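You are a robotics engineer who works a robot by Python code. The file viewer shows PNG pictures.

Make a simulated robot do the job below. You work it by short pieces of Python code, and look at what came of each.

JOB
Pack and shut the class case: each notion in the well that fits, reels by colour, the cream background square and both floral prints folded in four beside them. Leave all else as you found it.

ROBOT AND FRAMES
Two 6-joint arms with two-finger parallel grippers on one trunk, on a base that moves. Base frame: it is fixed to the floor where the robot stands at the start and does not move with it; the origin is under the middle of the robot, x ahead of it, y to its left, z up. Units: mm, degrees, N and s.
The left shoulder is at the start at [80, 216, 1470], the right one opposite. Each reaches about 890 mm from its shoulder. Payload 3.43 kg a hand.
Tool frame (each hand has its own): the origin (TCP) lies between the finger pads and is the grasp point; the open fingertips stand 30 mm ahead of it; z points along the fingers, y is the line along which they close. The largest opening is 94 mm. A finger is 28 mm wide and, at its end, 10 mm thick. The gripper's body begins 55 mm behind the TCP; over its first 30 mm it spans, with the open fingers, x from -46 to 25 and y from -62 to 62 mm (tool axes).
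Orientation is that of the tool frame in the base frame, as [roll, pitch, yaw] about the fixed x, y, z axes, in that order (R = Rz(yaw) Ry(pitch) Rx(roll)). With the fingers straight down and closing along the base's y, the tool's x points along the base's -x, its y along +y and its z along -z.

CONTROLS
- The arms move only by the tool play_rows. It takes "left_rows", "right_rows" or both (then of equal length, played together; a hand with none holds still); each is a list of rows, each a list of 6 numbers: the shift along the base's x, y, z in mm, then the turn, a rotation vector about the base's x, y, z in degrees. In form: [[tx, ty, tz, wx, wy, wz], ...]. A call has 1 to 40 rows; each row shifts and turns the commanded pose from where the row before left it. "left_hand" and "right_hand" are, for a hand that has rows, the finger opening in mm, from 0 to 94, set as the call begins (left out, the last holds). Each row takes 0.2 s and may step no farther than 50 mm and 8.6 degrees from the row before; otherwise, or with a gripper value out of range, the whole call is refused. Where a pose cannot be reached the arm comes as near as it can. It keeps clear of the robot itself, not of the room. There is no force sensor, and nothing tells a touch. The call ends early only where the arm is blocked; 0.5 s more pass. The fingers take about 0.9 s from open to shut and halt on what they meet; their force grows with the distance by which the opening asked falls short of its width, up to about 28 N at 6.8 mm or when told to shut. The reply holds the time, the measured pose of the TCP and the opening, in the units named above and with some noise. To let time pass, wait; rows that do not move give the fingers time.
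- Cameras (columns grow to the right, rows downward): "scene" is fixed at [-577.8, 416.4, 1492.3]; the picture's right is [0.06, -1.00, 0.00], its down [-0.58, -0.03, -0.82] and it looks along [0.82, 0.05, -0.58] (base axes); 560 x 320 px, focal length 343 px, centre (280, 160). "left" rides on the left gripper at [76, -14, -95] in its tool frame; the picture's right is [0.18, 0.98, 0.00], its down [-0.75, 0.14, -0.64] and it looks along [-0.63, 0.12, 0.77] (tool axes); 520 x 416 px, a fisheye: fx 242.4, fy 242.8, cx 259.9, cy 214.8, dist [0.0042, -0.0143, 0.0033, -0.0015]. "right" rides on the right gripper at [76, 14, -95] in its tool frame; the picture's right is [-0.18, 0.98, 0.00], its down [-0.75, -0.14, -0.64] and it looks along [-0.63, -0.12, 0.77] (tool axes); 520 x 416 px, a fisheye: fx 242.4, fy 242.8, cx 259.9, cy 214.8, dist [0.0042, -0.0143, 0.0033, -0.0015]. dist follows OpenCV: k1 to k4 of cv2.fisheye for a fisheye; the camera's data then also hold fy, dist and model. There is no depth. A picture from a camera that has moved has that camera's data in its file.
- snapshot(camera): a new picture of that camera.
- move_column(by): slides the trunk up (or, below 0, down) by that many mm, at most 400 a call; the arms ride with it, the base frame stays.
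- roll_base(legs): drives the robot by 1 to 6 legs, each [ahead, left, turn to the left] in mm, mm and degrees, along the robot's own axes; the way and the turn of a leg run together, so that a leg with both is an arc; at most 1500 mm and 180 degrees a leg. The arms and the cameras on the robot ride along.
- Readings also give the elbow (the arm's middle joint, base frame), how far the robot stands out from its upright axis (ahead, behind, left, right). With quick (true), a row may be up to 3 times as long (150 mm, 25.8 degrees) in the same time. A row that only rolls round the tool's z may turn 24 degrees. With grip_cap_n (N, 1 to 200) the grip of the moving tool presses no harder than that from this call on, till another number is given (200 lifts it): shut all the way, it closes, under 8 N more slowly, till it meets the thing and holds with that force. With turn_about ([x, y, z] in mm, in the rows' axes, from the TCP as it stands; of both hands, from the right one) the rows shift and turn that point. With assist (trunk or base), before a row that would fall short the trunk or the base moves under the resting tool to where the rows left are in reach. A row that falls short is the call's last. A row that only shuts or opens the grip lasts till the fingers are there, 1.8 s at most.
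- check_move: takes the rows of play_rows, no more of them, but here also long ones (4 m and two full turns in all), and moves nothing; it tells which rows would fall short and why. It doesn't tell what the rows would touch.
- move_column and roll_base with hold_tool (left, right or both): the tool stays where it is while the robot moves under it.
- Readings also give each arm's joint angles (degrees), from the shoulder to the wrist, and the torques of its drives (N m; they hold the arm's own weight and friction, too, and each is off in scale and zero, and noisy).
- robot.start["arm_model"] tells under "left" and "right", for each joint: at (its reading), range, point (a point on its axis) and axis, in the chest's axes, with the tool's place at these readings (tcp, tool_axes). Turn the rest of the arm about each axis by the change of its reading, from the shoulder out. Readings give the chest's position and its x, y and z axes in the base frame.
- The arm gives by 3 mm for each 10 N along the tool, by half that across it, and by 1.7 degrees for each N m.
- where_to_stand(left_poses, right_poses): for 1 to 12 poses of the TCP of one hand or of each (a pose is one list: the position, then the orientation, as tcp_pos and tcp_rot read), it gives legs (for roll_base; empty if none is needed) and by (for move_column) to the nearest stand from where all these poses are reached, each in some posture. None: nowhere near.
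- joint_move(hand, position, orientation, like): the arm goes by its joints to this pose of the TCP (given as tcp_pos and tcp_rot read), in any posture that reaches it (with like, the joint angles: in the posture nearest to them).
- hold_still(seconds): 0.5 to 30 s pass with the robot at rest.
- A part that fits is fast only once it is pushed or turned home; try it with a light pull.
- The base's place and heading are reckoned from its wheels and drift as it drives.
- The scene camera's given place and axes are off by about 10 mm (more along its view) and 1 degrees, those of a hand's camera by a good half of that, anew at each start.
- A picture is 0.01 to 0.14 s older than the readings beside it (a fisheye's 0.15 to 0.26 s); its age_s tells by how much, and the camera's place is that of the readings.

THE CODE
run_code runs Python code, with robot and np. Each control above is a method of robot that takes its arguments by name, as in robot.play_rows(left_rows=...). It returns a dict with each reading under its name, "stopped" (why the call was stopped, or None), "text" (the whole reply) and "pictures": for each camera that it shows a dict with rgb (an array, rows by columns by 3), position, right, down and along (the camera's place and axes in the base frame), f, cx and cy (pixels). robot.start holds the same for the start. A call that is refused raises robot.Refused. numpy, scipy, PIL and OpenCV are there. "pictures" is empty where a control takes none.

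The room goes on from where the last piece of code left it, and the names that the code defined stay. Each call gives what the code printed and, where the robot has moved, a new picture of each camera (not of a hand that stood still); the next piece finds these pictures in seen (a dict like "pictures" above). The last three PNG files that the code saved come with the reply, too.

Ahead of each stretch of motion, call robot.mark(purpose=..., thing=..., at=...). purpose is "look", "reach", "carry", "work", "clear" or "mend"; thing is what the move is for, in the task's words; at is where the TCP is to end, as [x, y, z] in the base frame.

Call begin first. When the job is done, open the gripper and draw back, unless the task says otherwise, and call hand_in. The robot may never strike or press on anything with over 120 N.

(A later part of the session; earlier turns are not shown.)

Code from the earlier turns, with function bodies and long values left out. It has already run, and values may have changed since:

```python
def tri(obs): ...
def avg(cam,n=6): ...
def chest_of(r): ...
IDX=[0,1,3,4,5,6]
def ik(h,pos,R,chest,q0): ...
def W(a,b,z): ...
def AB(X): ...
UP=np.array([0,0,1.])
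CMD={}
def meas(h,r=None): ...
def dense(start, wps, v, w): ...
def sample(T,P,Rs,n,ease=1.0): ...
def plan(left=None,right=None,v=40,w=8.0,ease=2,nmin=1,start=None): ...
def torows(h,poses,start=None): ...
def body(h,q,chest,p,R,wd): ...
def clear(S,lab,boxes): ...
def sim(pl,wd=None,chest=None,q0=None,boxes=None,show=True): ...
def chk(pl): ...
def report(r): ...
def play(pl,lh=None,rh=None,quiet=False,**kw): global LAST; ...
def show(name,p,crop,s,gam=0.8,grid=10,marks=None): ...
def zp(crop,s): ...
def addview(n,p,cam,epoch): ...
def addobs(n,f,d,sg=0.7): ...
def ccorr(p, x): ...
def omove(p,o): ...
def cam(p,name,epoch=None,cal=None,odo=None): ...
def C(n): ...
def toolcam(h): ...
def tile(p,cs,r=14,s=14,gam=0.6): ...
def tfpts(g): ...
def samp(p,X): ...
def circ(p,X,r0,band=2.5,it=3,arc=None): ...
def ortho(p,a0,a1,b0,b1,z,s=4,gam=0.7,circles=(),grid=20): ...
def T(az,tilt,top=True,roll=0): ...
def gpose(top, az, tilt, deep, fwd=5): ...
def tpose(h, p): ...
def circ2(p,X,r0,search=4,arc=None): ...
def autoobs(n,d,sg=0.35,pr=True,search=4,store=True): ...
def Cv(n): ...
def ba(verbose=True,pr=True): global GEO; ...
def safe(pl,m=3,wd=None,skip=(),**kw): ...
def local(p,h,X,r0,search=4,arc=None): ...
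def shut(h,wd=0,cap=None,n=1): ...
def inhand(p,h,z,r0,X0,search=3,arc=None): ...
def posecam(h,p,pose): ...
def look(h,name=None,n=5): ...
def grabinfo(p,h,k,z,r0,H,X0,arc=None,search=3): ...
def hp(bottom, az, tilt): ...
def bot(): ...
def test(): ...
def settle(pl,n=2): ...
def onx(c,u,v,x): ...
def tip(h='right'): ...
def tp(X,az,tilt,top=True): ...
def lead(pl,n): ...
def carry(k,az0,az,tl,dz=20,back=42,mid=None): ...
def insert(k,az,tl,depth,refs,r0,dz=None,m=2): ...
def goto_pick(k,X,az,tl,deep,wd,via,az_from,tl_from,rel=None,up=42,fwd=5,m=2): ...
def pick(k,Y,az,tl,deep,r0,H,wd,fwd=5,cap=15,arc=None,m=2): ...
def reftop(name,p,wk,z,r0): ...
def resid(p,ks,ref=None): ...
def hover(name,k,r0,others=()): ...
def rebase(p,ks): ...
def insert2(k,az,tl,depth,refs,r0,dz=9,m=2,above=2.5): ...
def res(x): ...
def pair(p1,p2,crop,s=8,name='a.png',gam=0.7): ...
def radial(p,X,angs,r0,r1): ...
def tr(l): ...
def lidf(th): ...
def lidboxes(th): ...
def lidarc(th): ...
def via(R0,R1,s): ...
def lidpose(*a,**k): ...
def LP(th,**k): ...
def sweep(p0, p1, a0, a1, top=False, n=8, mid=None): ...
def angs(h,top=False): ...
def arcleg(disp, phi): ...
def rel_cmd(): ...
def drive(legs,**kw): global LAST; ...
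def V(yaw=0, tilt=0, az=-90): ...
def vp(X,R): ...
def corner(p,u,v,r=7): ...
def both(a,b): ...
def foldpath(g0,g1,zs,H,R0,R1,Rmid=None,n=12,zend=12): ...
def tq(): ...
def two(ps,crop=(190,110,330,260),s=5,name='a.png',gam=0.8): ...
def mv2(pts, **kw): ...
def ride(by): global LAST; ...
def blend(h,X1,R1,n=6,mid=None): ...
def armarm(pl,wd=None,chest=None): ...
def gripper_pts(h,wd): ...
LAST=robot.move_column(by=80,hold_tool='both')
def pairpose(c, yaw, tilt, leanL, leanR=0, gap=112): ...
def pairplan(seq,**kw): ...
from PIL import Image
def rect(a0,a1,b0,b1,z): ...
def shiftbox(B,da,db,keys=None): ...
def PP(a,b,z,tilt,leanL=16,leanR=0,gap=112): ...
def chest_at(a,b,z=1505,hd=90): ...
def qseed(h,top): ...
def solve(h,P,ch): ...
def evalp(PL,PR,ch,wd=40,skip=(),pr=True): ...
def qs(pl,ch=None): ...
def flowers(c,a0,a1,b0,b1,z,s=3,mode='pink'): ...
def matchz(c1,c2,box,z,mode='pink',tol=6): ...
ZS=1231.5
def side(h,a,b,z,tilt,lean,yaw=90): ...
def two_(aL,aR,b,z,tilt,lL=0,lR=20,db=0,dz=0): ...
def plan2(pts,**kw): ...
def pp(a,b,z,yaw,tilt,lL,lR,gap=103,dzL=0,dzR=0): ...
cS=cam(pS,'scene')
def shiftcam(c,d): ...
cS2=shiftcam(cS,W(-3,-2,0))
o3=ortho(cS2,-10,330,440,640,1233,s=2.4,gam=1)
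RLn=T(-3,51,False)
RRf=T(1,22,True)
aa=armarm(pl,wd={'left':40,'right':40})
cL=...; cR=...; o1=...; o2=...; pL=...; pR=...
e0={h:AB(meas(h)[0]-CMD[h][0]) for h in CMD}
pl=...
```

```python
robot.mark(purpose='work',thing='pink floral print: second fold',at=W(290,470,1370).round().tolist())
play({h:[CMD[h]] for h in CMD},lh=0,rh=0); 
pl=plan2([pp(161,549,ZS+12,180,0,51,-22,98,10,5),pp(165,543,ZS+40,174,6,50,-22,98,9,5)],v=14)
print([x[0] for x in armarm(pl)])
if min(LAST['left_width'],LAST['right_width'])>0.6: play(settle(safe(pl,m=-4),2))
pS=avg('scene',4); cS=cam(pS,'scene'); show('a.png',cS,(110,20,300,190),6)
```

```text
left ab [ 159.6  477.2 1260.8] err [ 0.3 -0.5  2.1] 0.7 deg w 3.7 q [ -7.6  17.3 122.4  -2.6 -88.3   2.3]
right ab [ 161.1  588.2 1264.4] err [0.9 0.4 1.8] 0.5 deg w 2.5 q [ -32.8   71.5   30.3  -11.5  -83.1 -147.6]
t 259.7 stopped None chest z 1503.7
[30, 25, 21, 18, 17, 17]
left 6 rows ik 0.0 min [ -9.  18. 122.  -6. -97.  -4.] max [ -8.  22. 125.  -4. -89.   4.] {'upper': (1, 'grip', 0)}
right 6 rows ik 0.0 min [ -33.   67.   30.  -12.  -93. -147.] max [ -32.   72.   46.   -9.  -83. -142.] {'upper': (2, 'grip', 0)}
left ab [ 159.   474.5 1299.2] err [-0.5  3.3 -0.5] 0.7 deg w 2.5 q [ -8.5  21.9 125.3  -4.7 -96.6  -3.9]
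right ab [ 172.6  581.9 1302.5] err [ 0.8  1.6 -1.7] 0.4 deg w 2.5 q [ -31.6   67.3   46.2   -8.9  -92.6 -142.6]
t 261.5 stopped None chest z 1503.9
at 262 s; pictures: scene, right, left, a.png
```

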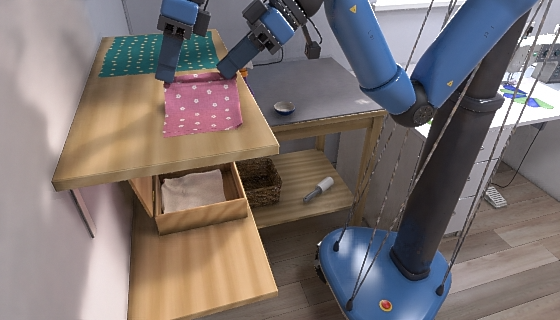

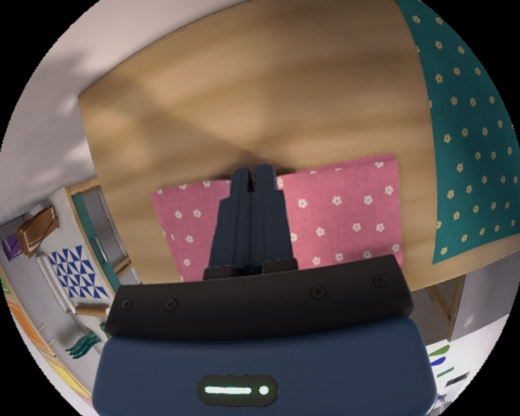

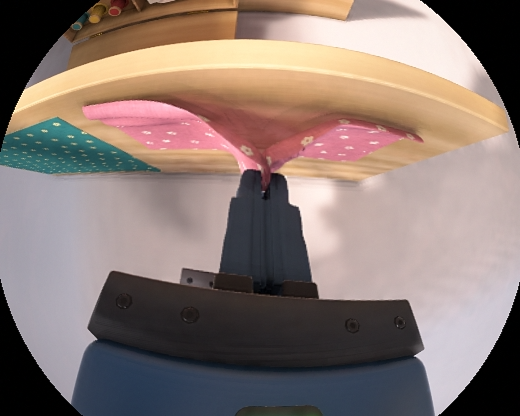

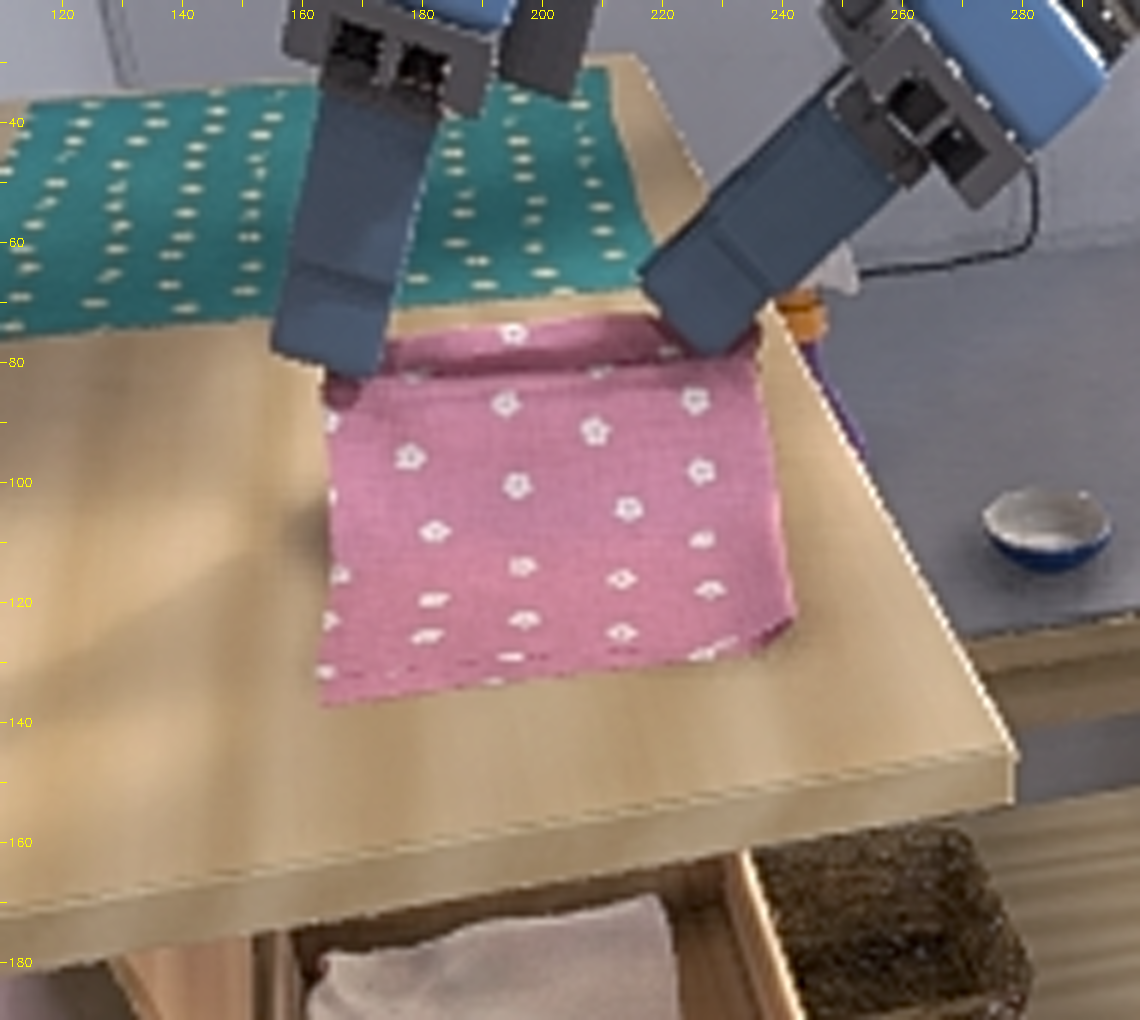

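```python
G=98
pts=[pp(183,520,ZS+98,152,28,46,-20,G,6,3),pp(232,465,ZS+134,122,53,32,-9,G,4,1),pp(300,402,ZS+112,97,61,22,0,G,2,0),pp(322,391,ZS+20,90,56,19,0,G,2,0),pp(326,392,1150,90,46,17,0,G,2,0)]
pl=settle(plan2(pts,v=32,w=7),1); qs(pl); aa=[x[0] for x in armarm(pl)]; print(aa); safe(pl); chk(pl)
```

```text
left [-98, -99, -101, -103, -105, -106, -106, -106, -106, -106, -106, -103, -100, -97, -92, -88, -85, -83, -81, -80, -80, -80]
right [-94, -96, -99, -100, -102, -103, -103, -103, -103, -102, -102, -101, -101, -100, -97, -95, -93, -91, -89, -88, -87, -87]
[17, 21, 27, 32, 39, 41, 38, 37, 38, 39, 43, 40, 38, 40, 39, 37, 36, 35, 34, 33, 33, 33]
left 22 rows ik 0.0 min [ -21.   -1.  126.   -5. -106.  -79.] max [ -8.  27. 146.   3. -80.  -6.] {}
right 22 rows ik 0.0 min [ -33.    1.   49.  -28. -103. -141.] max [-27.  66. 140.  -3. -87. -66.] {}
every row is in reach
at 262 s; pictures: scene
```

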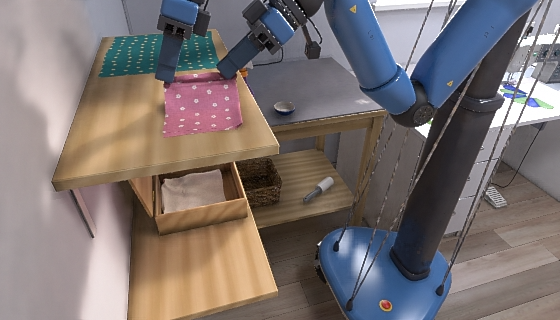

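```python
robot.mark(purpose='carry',thing='pink floral print, folded in four',at=W(370,595,918).round().tolist())
play(settle(safe(plan2(pts[:2]+[pp(306,398,ZS+100,95,60,21,0,G,2,0)],v=32,w=7)),1))
pS=avg('scene',4); cS=cam(pS,'scene'); show('a.png',cS,(150,0,340,170),6)
```

```text
left 16 rows ik 0.0 min [ -19.   13.  126.   -5. -106.  -78.] max [ -8.  27. 146.   0. -97.  -6.] {}
right 16 rows ik 0.0 min [ -33.   17.   49.  -25. -103. -141.] max [-27.  66. 140.  -3. -94. -79.] {}
left ab [ 249.2  372.5 1346.1] err [ 0.6  3.9 -1.4] 0.6 deg w 2.5 q [-19.   13.  145.7   1.2 -96.5 -78.5]
right ab [ 357.9  378.7 1345.5] err [ 0.9  2.3 -1. ] 0.6 deg w 2.5 q [-32.2  16.8 140.6 -24.  -99.6 -79.3]
t 265.3 stopped None chest z 1503.9
at 266 s; pictures: scene, right, left, a.png
```

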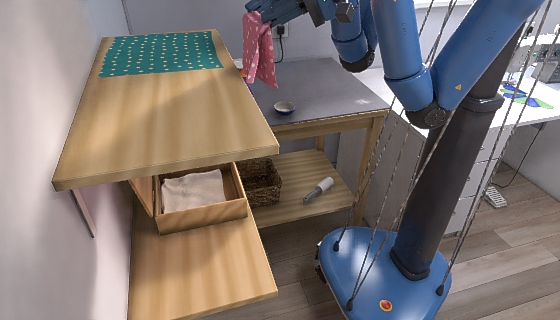

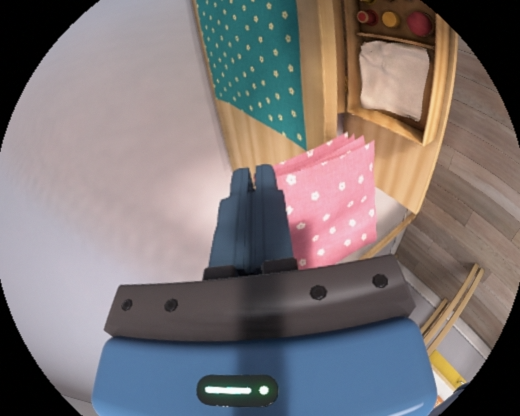

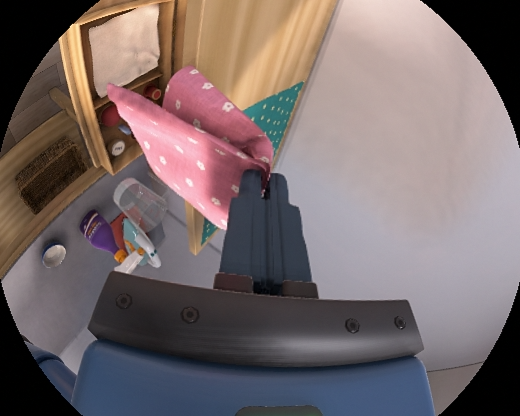

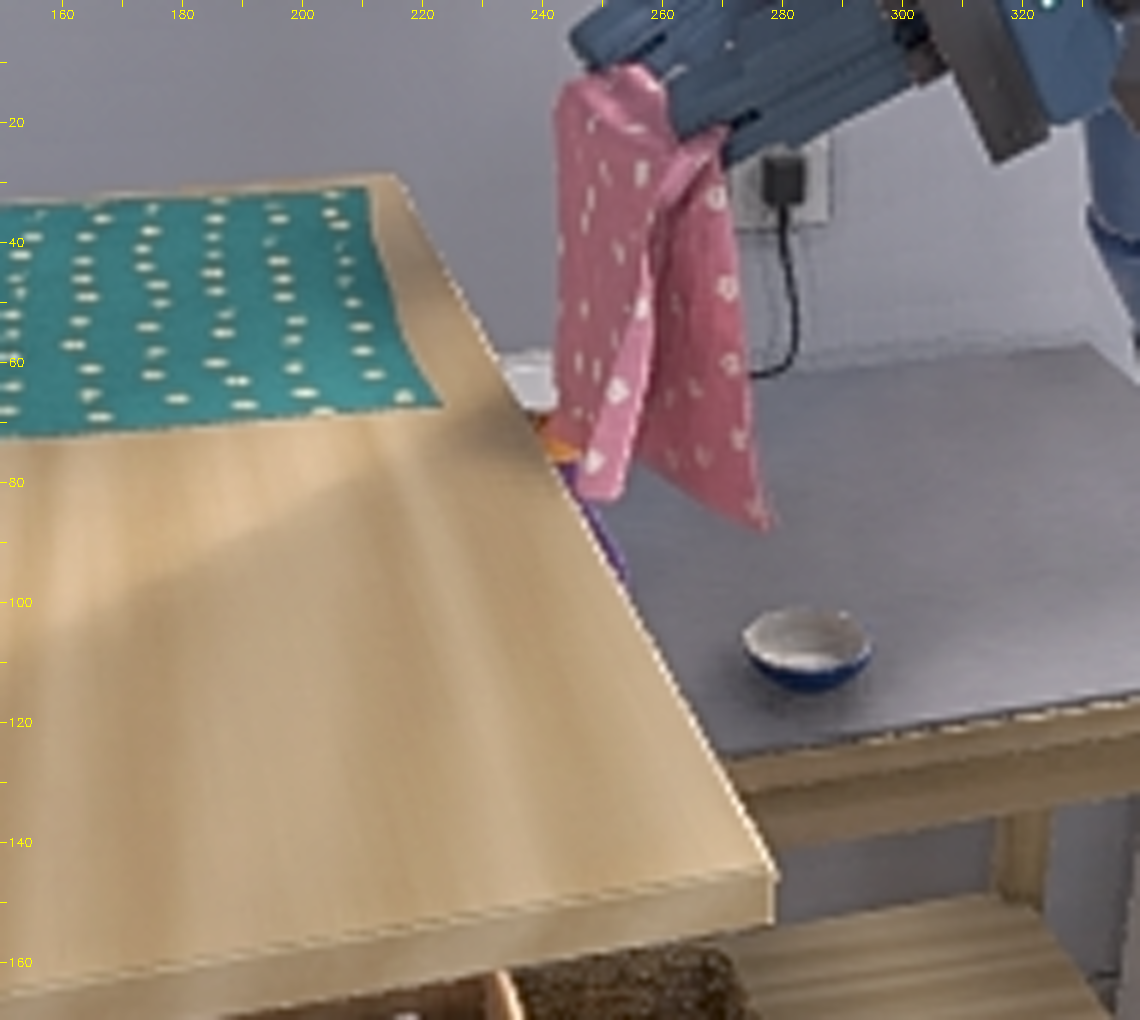

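```python
cL=cam(look('left'),'left')
for o in ([(cS,250,82),(cL,186,68)],[(cS,278,88),(cL,109,85)]):
    X,r=tri(o); print(AB(X),r)
play(safe(plan2([pp(314,388,ZS+50,92,56,20,0,G,2,0),pp(322,390,1200,90,49,18,0,G,2,0),pp(324,402,1130,90,42,17,0,G,2,0)],v=34,w=7)),quiet=True)
ride(-100); report(LAST)
pL=look('left'); pR=look('right'); cL=cam(pL,'left'); cR=cam(pR,'right')
o1=ortho(cL,180,480,420,720,925,s=2.5); o2=ortho(cR,180,480,420,720,925,s=2.5)
Image.fromarray(np.hstack([o1,o2])).save('b.png')
pS=avg('scene',4); cS=cam(pS,'scene'); show('a.png',cS,(140,100,320,250),6)
```

```text
cam-tool err [ 1.94  1.98 -1.1 ] [-0.03 -0.25 -0.43]
[ 230.1  436.8 1226. ] [0.5, 0.5]
[ 228.   378.5 1206.2] [0.3, 0.3]
left 8 rows ik 0.0 min [-20.   1. 125.   1. -96. -79.] max [-19.  12. 146.   5. -81. -77.] {}
right 8 rows ik 0.0 min [ -33.    3.  123.  -26. -100.  -79.] max [-28.  16. 140. -19. -89. -67.] {}
left ab [ 266.1  384.7 1052.1] err [-0.1  1.9 -1.2] 0.9 deg w 2.5 q [-18.7   1.3 124.6   5.6 -81.5 -77.9]
right ab [ 373.7  383.4 1049.6] err [ 0.7  1.5 -2.7] 0.4 deg w 2.5 q [-28.3   3.2 123.1 -19.3 -88.  -66.6]
t 270.6 stopped None chest z 1404.3
 cam-tool err [ 0.02  1.79 -1.33] [-0.3  -0.31 -0.61]
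 cam-tool err [ 0.01  1.66 -1.53] [ 0.2   0.13 -0.07]
at 271 s; pictures: scene, right, left, b.png, a.png
```

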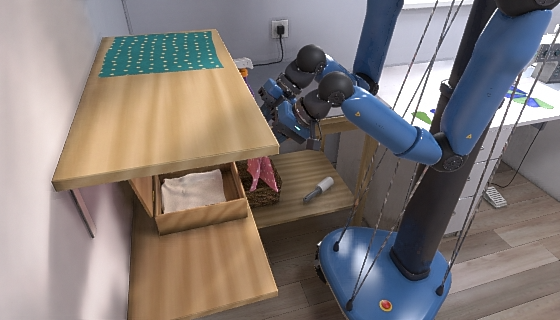

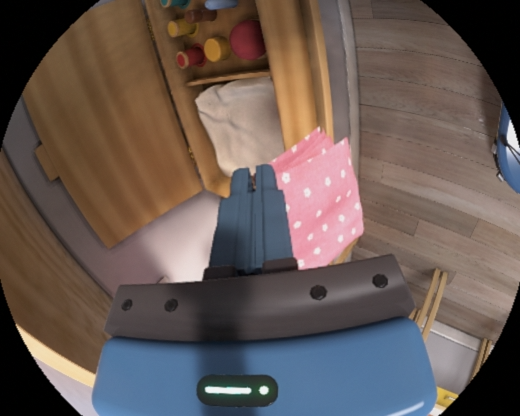

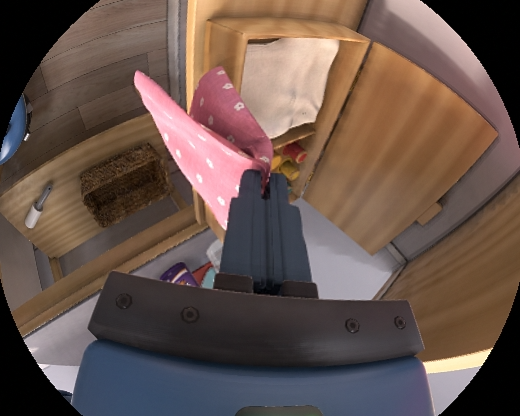

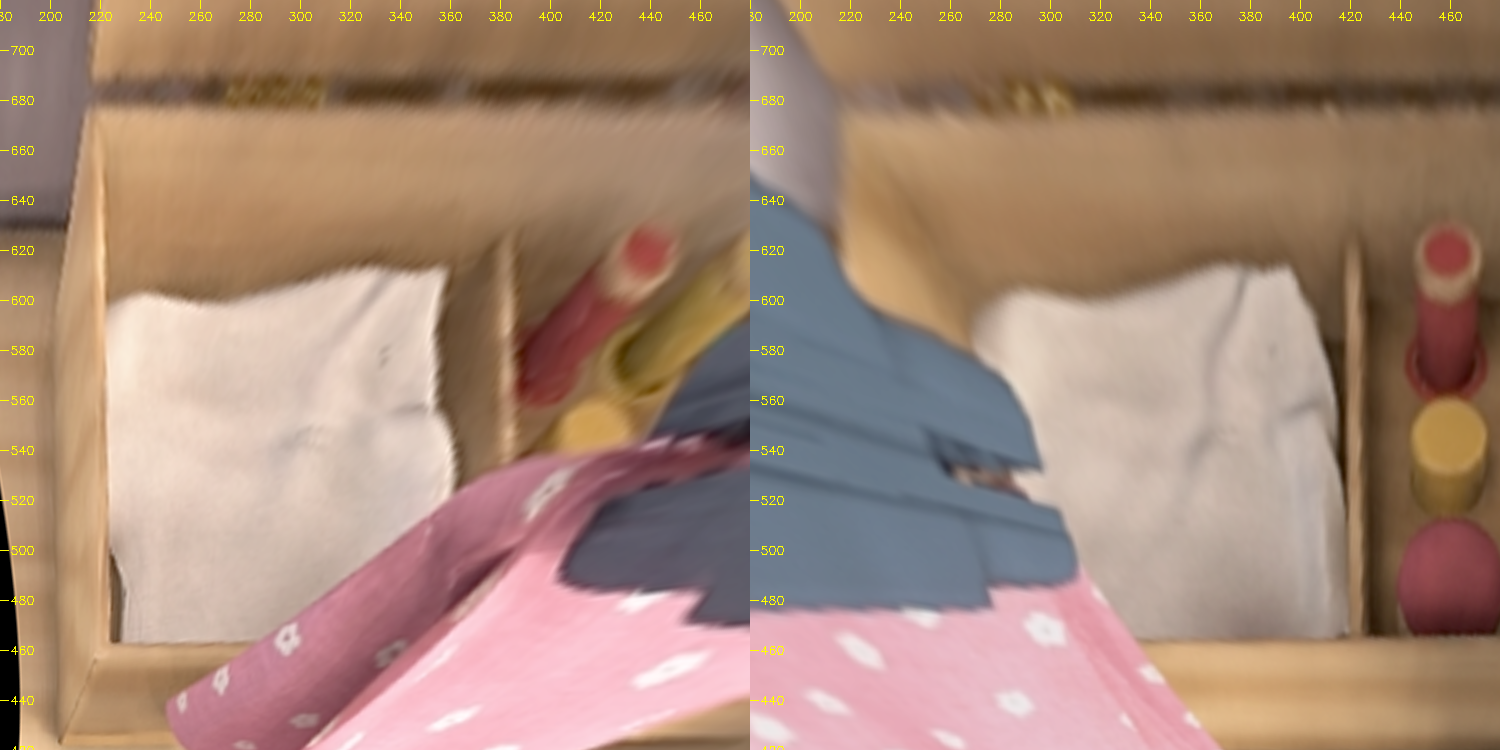

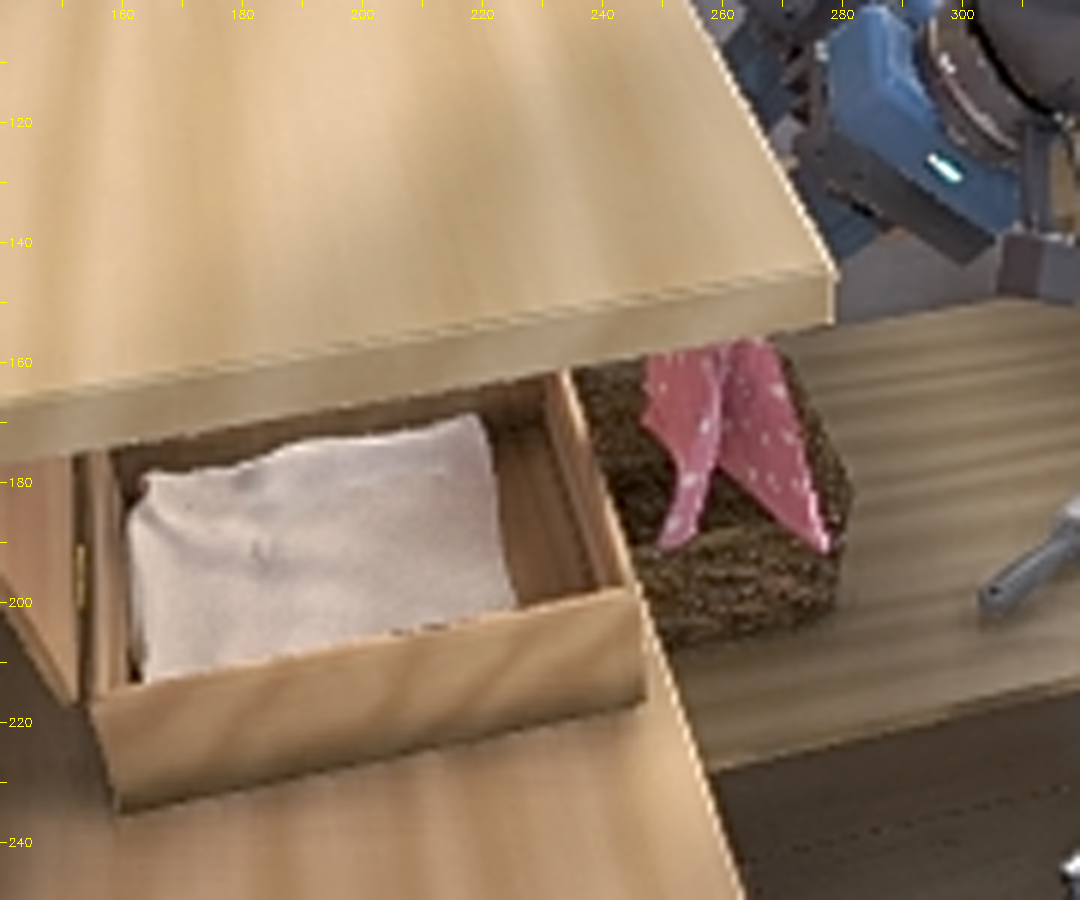

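```python
def lay(a,b,z,t,lL=17,lR=0): return pp(a,b,z,90,t,lL,lR,G,2,0)
pl=settle(plan2([lay(324,468,996,42),lay(324,513,960,41),lay(324,553,928,39),lay(324,588,905,37),lay(324,606,894,36)],v=20),1); qs(pl)
play(safe(pl)); tq()
pS=avg('scene',4); cS=cam(pS,'scene'); show('a.png',cS,(140,120,300,250),7)
```

```text
left [-81, -79, -77, -75, -73, -71, -69, -66, -64, -62, -60, -58, -56, -54, -53, -53]
right [-88, -86, -84, -82, -79, -77, -74, -72, -70, -67, -65, -63, -60, -58, -57, -57]
left 16 rows ik 0.0 min [-19.   1.  59.   5. -81. -89.] max [-12.  31. 124.  13. -53. -77.] {'cl': (5, 'grip', 14)}
right 16 rows ik 0.0 min [-28.   4.  59. -19. -88. -69.] max [-17.  32. 122. -12. -57. -67.] {}
left ab [266.2 591.7 918. ] err [ 0.   2.5 -1.2] 0.8 deg w 2.5 q [-11.4  31.9  57.6  14.4 -52.5 -90.5]
right ab [373.8 590.7 916.6] err [ 0.8  2.3 -1.7] 0.3 deg w 2.5 q [-16.6  31.8  58.7 -12.2 -56.1 -68.7]
t 274.5 stopped None chest z 1404.3
[[4.0, 25.4, 6.4, -0.6, 0.5, 0.3], [2.2, 15.4, 6.3, -0.8, 0.7, 0.1]]
at 275 s; pictures: scene, right, left, a.png
```

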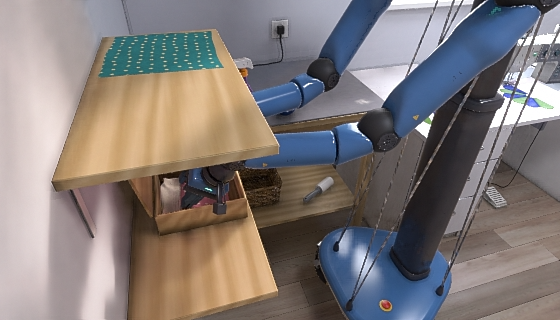

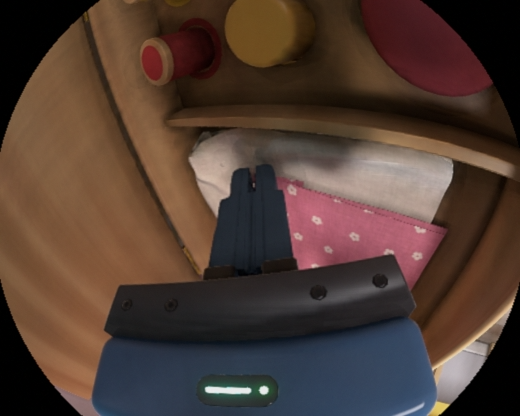

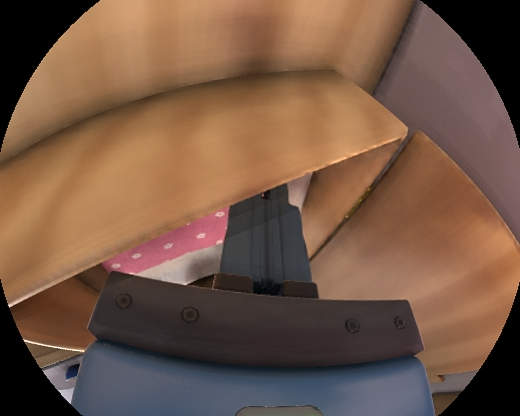

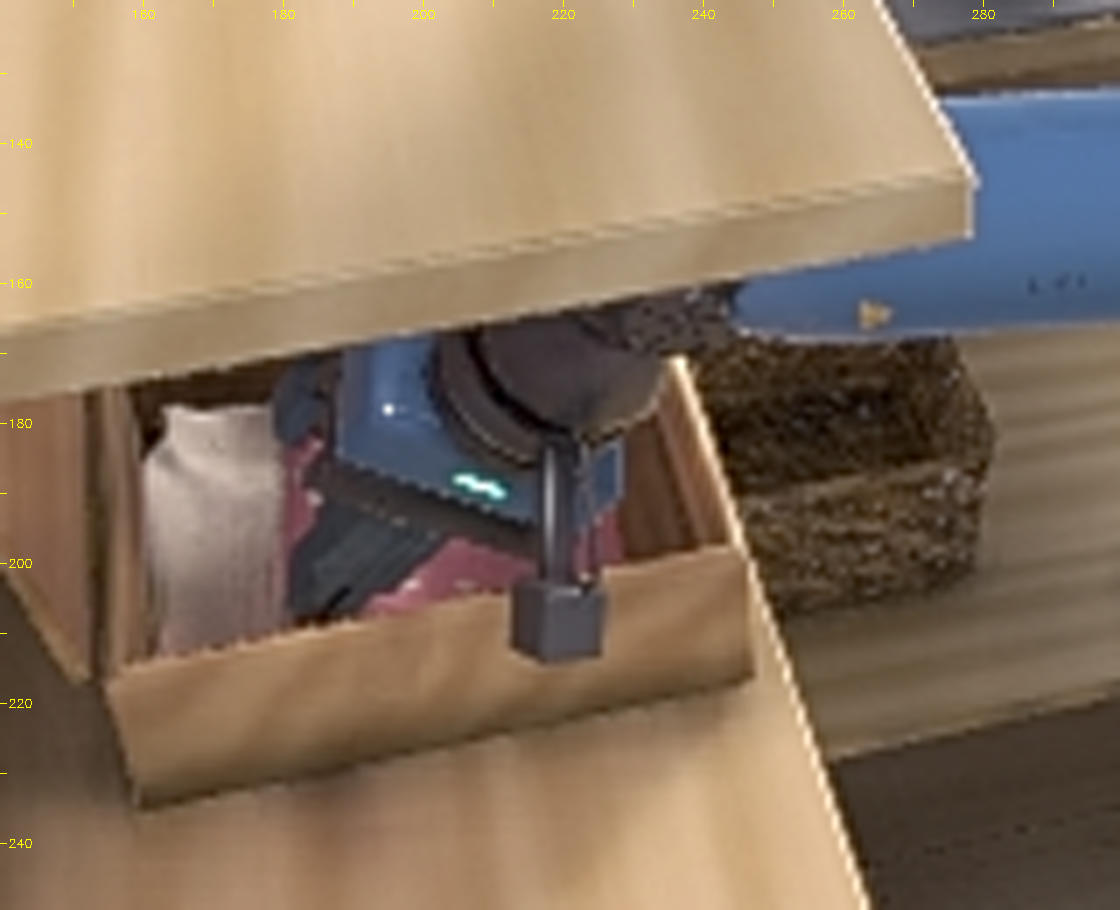

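```python
robot.mark(purpose='clear',thing='pink floral print',at=W(400,510,1010).round().tolist())
play({h:[CMD[h]]*2 for h in CMD},lh=15,rh=15,quiet=True)
seq=[lay(324,611,906,36),lay(324,612,928,38),pp(328,580,958,90,42,15,1,112),pp(335,530,990,90,43,13,3,140)]
play(settle(safe(plan2(seq,v=22),wd={'left':15,'right':15}),2))
pL=look('left'); pR=look('right'); cL=cam(pL,'left'); cR=cam(pR,'right')
o3=ortho(cL,190,470,440,700,882,s=2.5); o4=ortho(cR,190,470,440,700,882,s=2.5)
Image.fromarray(np.hstack([o3,o4])).save('b.png')
pS=avg('scene',4); cS=cam(pS,'scene'); show('a.png',cS,(140,120,300,250),7)
```

```text
left 9 rows ik 0.0 min [-15.  16.  59.   4. -69. -89.] max [-12.  32.  97.  13. -53. -81.] {'cl': (7, 'grip', 0)}
right 9 rows ik 0.0 min [-17.  15.  60. -12. -72. -76.] max [-15.  32.  99.  -8. -57. -69.] {}
left ab [ 258.3  512.1 1011.1] err [ 0.1  2.1 -0.3] 0.7 deg w 14.7 q [-14.5  16.4  96.7   4.4 -69.1 -81.7]
right ab [ 406.5  511.9 1009.1] err [-0.1  2.4 -2.8] 0.2 deg w 15.5 q [-15.   15.   99.   -8.3 -71.7 -75.6]
t 277.8 stopped None chest z 1404.6
 cam-tool err [-1.74  2.22  0.61] [-0.44 -0.27 -0.37]
 cam-tool err [-0.2   0.76 -2.63] [ 0.06 -0.01 -0.08]
at 278 s; pictures: scene, right, left, b.png, a.png
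```

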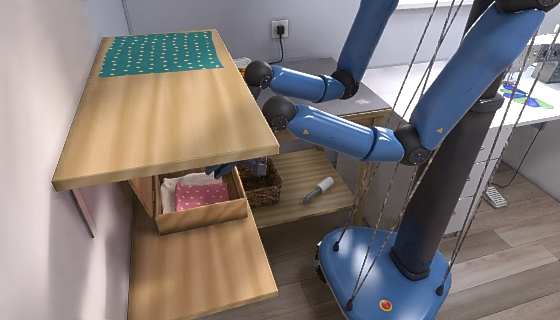

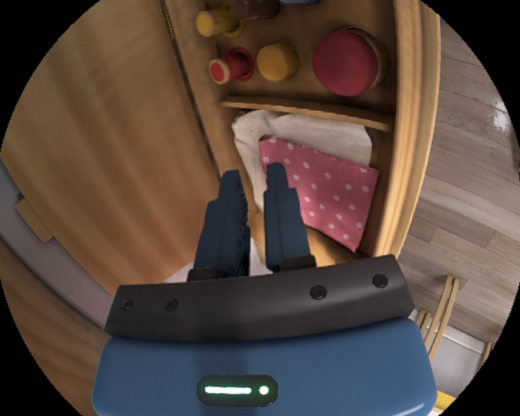

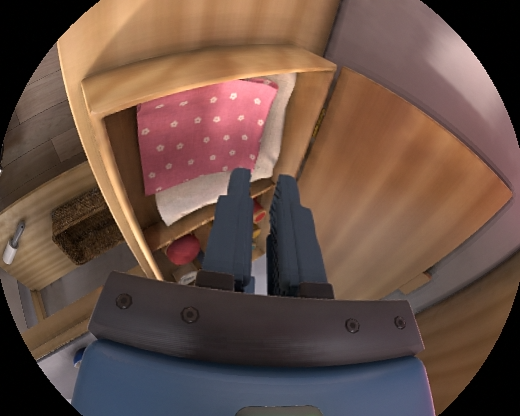

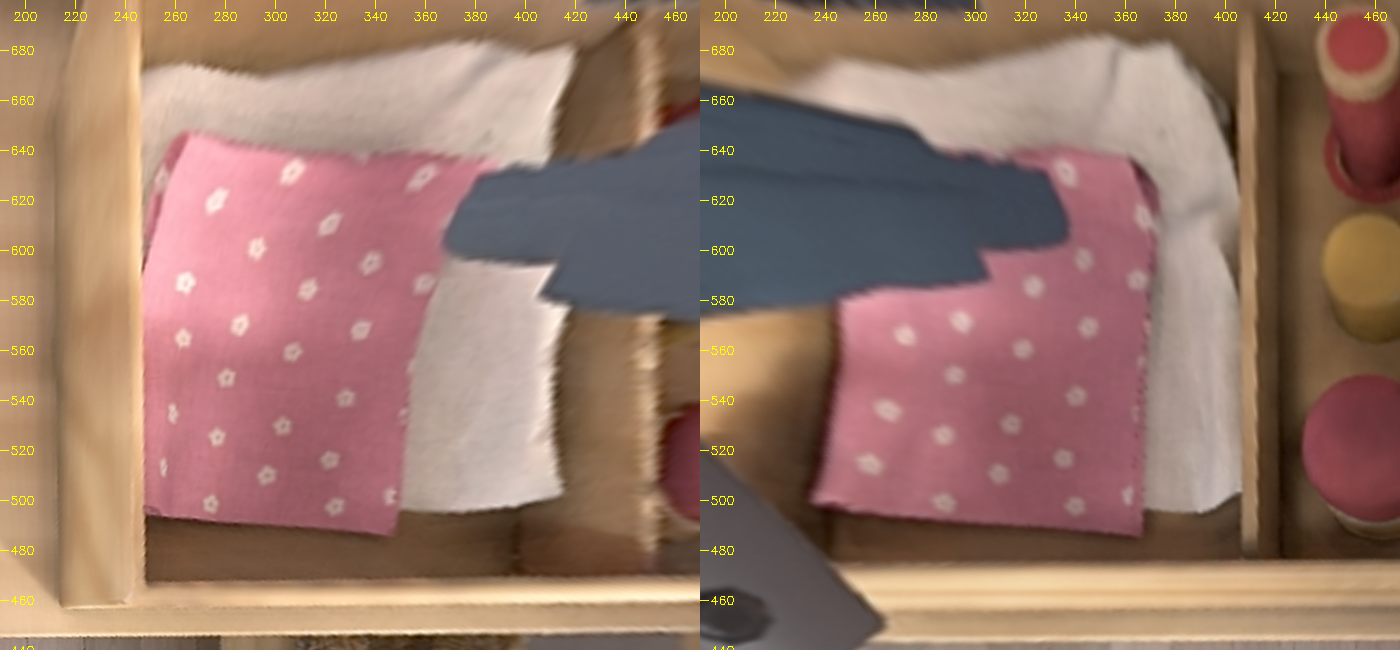

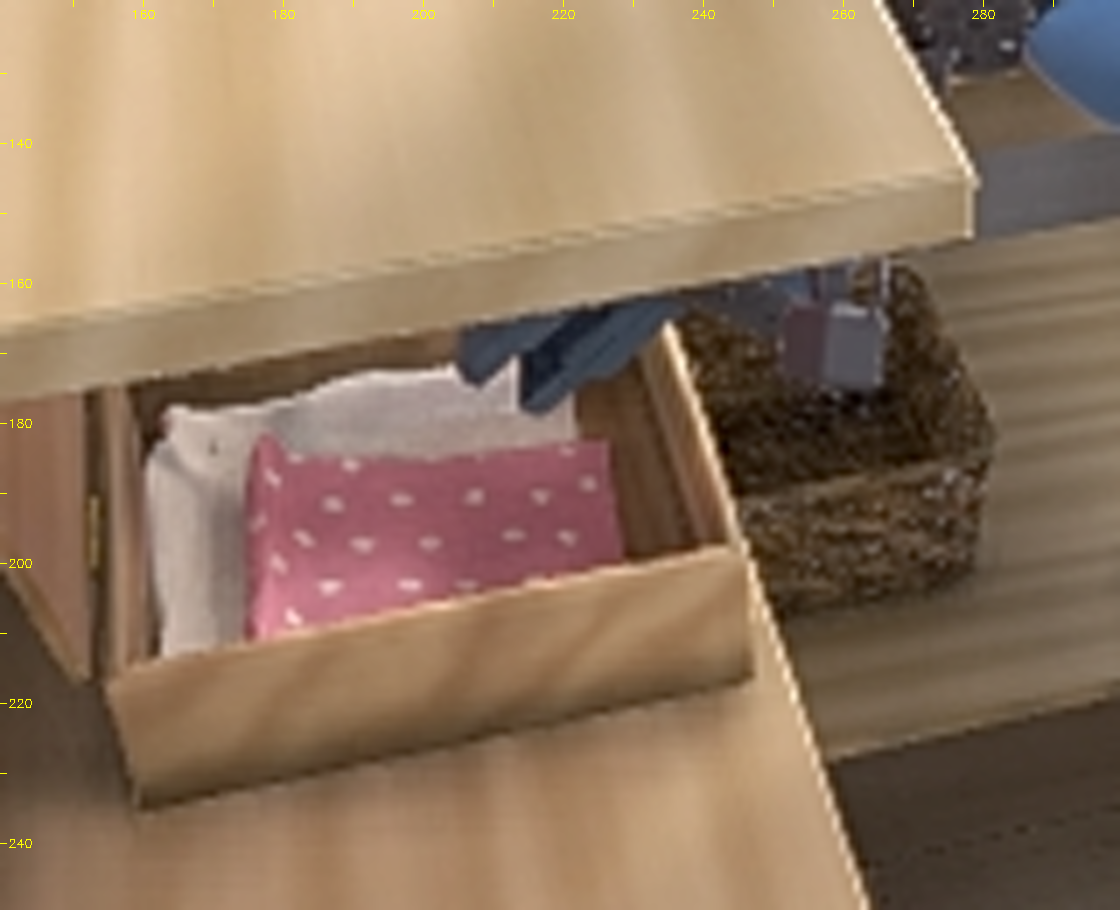

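```python
print(matchz(cL,cR,(260,360,495,580),878,tol=12))
robot.mark(purpose='reach',thing='teal floral print',at=W(579,588,1262).round().tolist())
play(safe(plan2([pp(345,450,1020,90,44,13,3,150),pp(362,400,1075,90,50,13,3,165)],v=45)),quiet=True)
ride(100); print(LAST['chest position'])
seq=[pp(392,394,1215,90,58,13,2,190),pp(418,414,1280,90,62,14,1,220),pp(445,520,1298,90,46,14,0,245),pp(452,583,1281,88,20,14,0,250),pp(454,593,1262,87.5,7,14,0,250)]
pl=settle(plan2(seq,v=45),2); qs(pl); safe(pl,wd={'left':40,'right':40}); sim(pl,wd={'left':40,'right':40}); chk(pl)
```

```text
[[289.8 574.6 877.2   0.6]
 [340.6 572.9 876.    0.4]
 [266.3 568.8 876.8   0.6]
 [313.1 564.3 875.2   0.8]
 [285.1 553.2 875.7   0.5]
 [335.3 545.  875.2   0.5]
 [260.2 537.4 877.9   0.6]
 [308.2 533.2 875.6   0.4]
 [280.8 528.4 876.1   0.5]
 [329.2 519.6 874.5   0.6]
 [302.5 513.1 874.6   0.6]
 [359.4 504.5 877.9   1.1]
 [356.  504.9 872.6   0.3]
 [279.1 501.6 874.6   0.6]
 [332.7 500.2 873.    0.8]]
left 6 rows ik 0.0 min [-24.   0. 100.  -5. -80. -81.] max [-15.  15. 130.   3. -70. -74.] {}
right 6 rows ik 0.0 min [-16.  -3. 102. -10. -83. -78.] max [-15.  14. 135.  -8. -73. -76.] {}
[347.5, 12.7, 1503.8]
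left [-79, -77, -80, -84, -91, -95, -99, -103, -105, -106, -106, -106, -105, -105, -105]
right [-82, -79, -80, -85, -94, -100, -105, -110, -114, (-115, 5), (-115, 12), (-115, 15), (-115, 15), (-115, 15), (-115, 15)]
left 15 rows ik 0.0 min [ -30.   -0.   50.  -12. -106.  -76.] max [-16.  65. 136.  13. -77. -72.] {}
right 15 rows ik 14.9 min [ -15.   -6.   64.   -9. -115.  -92.] max [  5.  59. 145.   3. -79. -79.] {}
Traceback (most recent call last):
  File "code134", line 6, in <module>
    pl=settle(plan2(seq,v=45),2); qs(pl); safe(pl,wd={'left':40,'right':40}); sim(pl,wd={'left':40,'right':40}); chk(pl)
                                          ~~~~^^^^^^^^^^^^^^^^^^^^^^^^^^^^^^
  File "code20", line 60, in safe
    assert emax<1.5,'out of reach'
           ^^^^^^^^
AssertionError: out of reach
at 281 s; pictures: scene, right, left
```

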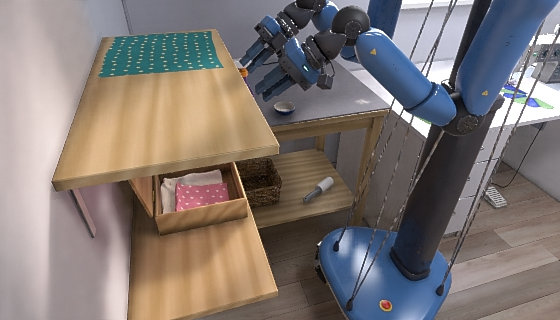

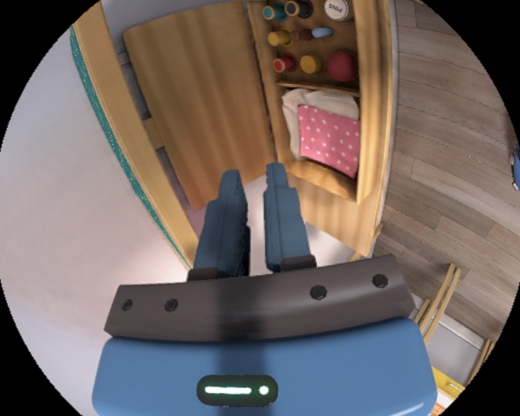

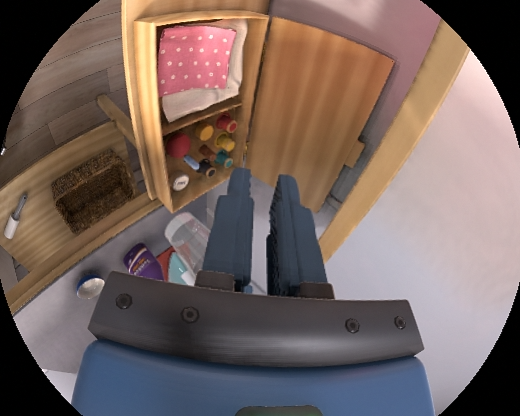

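```python
ch=chest_of(LAST)
for z in (ZS,ZS+20):
  for az,ln in ((87.5,0),(87.5,12),(87.5,22),(78,12),(78,20),(-87.5,12),(-78,12)):
    P=vp(W(579,588,z),T(az,ln,az<0)); q,e=ik('right',P[0],P[1],ch,np.array([5,59,0,64,0,-110,-92.])); print(z,az,ln,q[IDX].round(1),round(e,1))
o=ortho(shiftcam(cS,W(-3,-2,0)),280,640,430,760,ZS,s=3,gam=1); Image.fromarray(o).save('a.png')
```

```text
1231.5 87.5 0 [   4.7   61.5   53.6    0.  -115.   -91.3] 4.8
1231.5 87.5 12 [   9.1   61.3   53.1   13.2 -115.   -90.1] 2.3
1231.5 87.5 22 [  12.6   61.3   51.1   23.9 -114.1  -89.6] 0.0
1231.5 78 12 [   9.1   59.5   57.    13.3 -115.   -80.4] 2.1
1231.5 78 20 [  12.    58.3   58.    22.  -114.2  -79.6] 0.0
1231.5 -87.5 12 [   0.3   59.9   56.2  -13.3 -115.   -97.6] 2.1
1231.5 -78 12 [   0.4   58.1   60.   -13.  -115.  -107.3] 1.5
1251.5 87.5 0 [   4.7   64.5   50.5    0.  -115.   -91.3] 12.0
1251.5 87.5 12 [   9.1   64.3   50.1   13.3 -115.   -90.1] 9.5
1251.5 87.5 22 [  12.6   63.5   50.    24.2 -115.   -89.1] 4.0
1251.5 78 12 [   9.1   62.3   54.3   13.4 -115.   -80.3] 9.8
1251.5 78 20 [  12.    60.4   56.8   22.3 -115.   -79.1] 5.0
1251.5 -87.5 12 [   0.3   62.7   53.5  -13.4 -115.   -97.7] 9.8
1251.5 -78 12 [   0.4   60.8   57.5  -13.2 -115.  -107.4] 9.6
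at 281 s; pictures: a.png
```

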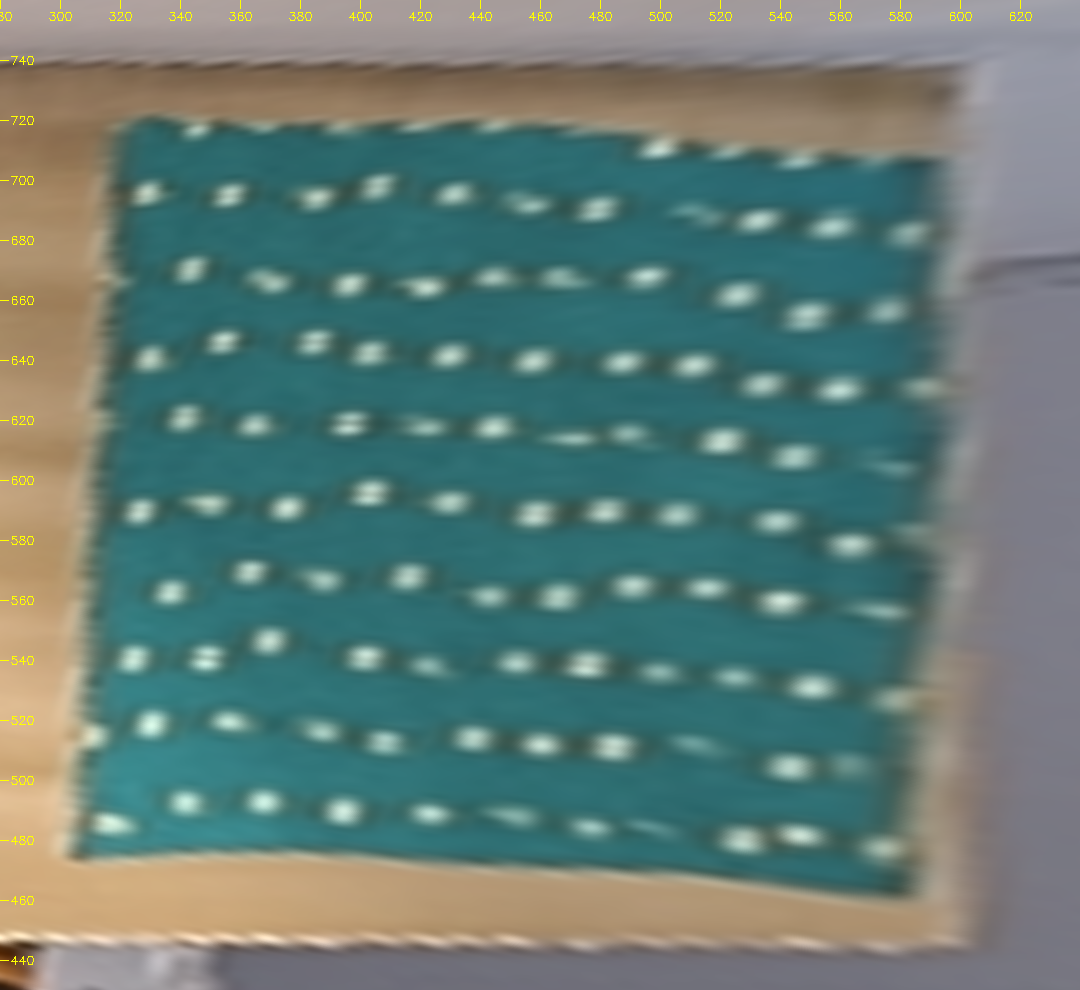

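```python
drive([[-3,3,-3.8]])
print(AB(tip('left')),AB(tip('right')))
seq=[pp(408,394,1222,88,58,12,2,195),pp(425,416,1280,88,62,12,1,222),pp(445,520,1296,88,46,11,0,245),pp(451,583,1279,87.5,20,10,0,250),pp(452,593,1258,87.5,7,10,0,250)]
pl=settle(plan2(seq,v=45),2); qs(pl); safe(pl,wd={'left':40,'right':40}); sim(pl,wd={'left':40,'right':40}); chk(pl)
evalp(*pp(452,593,ZS,87.5,0,10,0,250),chest_of(LAST))
```

```text
base [ 320.9 -133.6    0. ] 86.67237123609299 []
left ab [ 302.   379.1 1193.6] err [-3.7  4.6 -1.7] 0.5 deg w 14.7 q [-23.9   0.7 130.   -4.7 -80.  -74.6]
right ab [ 478.2  365.9 1192.1] err [-0.4  3.6 -3.6] 0.2 deg w 15.5 q [-15.6  -2.9 134.5  -9.7 -82.2 -78. ]
t 282.0 stopped None chest z 1504.9
[ 314.   396.4 1176.6] [ 478.6  385.4 1176.4]
left [-80, -78, -80, -85, -92, -96, -100, -104, -107, -108, -109, -108, -108, -108, -108]
right [-82, -80, -82, -86, -94, -99, -104, -108, -111, -113, -114, -114, -114, -114, -114]
left 15 rows ik 0.0 min [ -27.    0.   53.  -12. -109.  -77.] max [-13.  63. 136.   9. -78. -73.] {}
right 15 rows ik 0.0 min [ -15.   -4.   60.   -9. -114.  -91.] max [  0.  61. 141.   1. -80. -79.] {}
left 15 rows ikerr 0.0 end [ -12.9   63.5   53.5    8.6 -107.7  -74. ] 
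   min [ -27.    0.   53.  -12. -109.  -77.] max [-13.  63. 136.   9. -78. -73.] maxstep 12.0 
   {'upper': (21, 'grip', 12)}
right 15 rows ikerr 0.0 end [   0.3   60.7   60.1    0.  -113.8  -90.6] 
   min [ -15.   -4.   60.   -9. -114.  -91.] max [  0.  61. 141.   1. -80. -79.] maxstep 12.0 
   {'upper': (24, 'grip', 12)}
   arm-arm 103
every row is in reach
  L ([-12, 69, 36, 10, -103, -75], 0.0, {'upper': (48, 'grip'), 'wall': (96, 'grip')}) 
  R ([0, 65, 46, 0, -111, -91], 0.0, {'upper': (51, 'grip'), 'wall': (107, 'grip')})  armarm 174
at 282 s; pictures: scene, right, left
```

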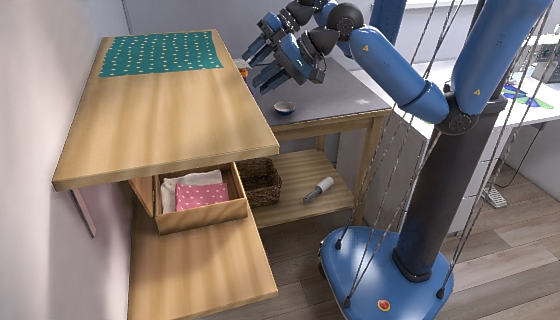

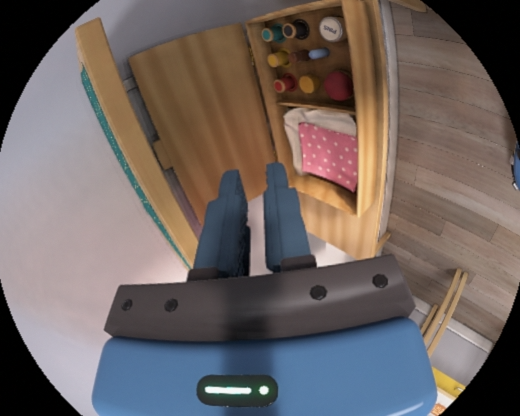

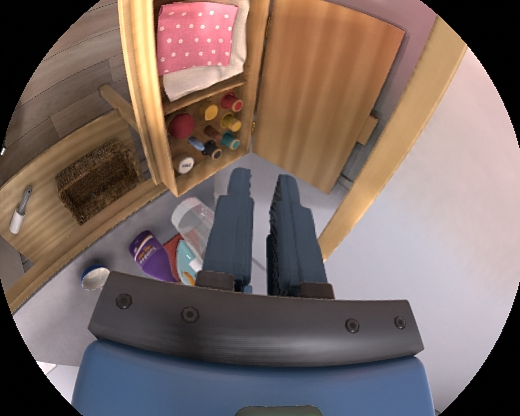

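```python
play(pl,lh=40,rh=40); tq()
pL=look('left'); pR=look('right'); cL=cam(pL,'left'); cR=cam(pR,'right')
M=matchz(cL,cR,(370,540,470,640),ZS,mode='teal'); print(M[:,2].round(1),M[:,3].mean())
o3=ortho(cL,270,630,430,760,ZS,s=2.3,gam=1); o4=ortho(cR,270,630,430,760,ZS,s=2.3,gam=1)
Image.fromarray(np.hstack([o3,o4])).save('b.png')
```

```text
left ab [ 317.5  600.5 1286.1] err [-4.2  5.4 -1.2] 0.4 deg w 39.7 q [ -12.7   64.2   51.6    8.7 -106.9  -74.6]
right ab [ 575.9  590.1 1284.3] err [-0.8  6.2 -3.5] 0.1 deg w 40.8 q [   0.3   61.2   58.4   -0.1 -112.8  -90.7]
t 285.2 stopped None chest z 1503.2
[[1.0, 33.1, 5.8, -0.2, 0.1, 0.2], [-0.3, 20.7, 5.0, -0.2, 0.4, 0.0]]
 cam-tool err [-2.05  4.84 -2.76] [-0.25 -0.11 -0.28]
 cam-tool err [-0.77  5.97 -5.12] [-0.12 -0.17  0.05]
[1232.6 1233.  1233.3] 0.6
at 285 s; pictures: scene, right, left, b.png
```

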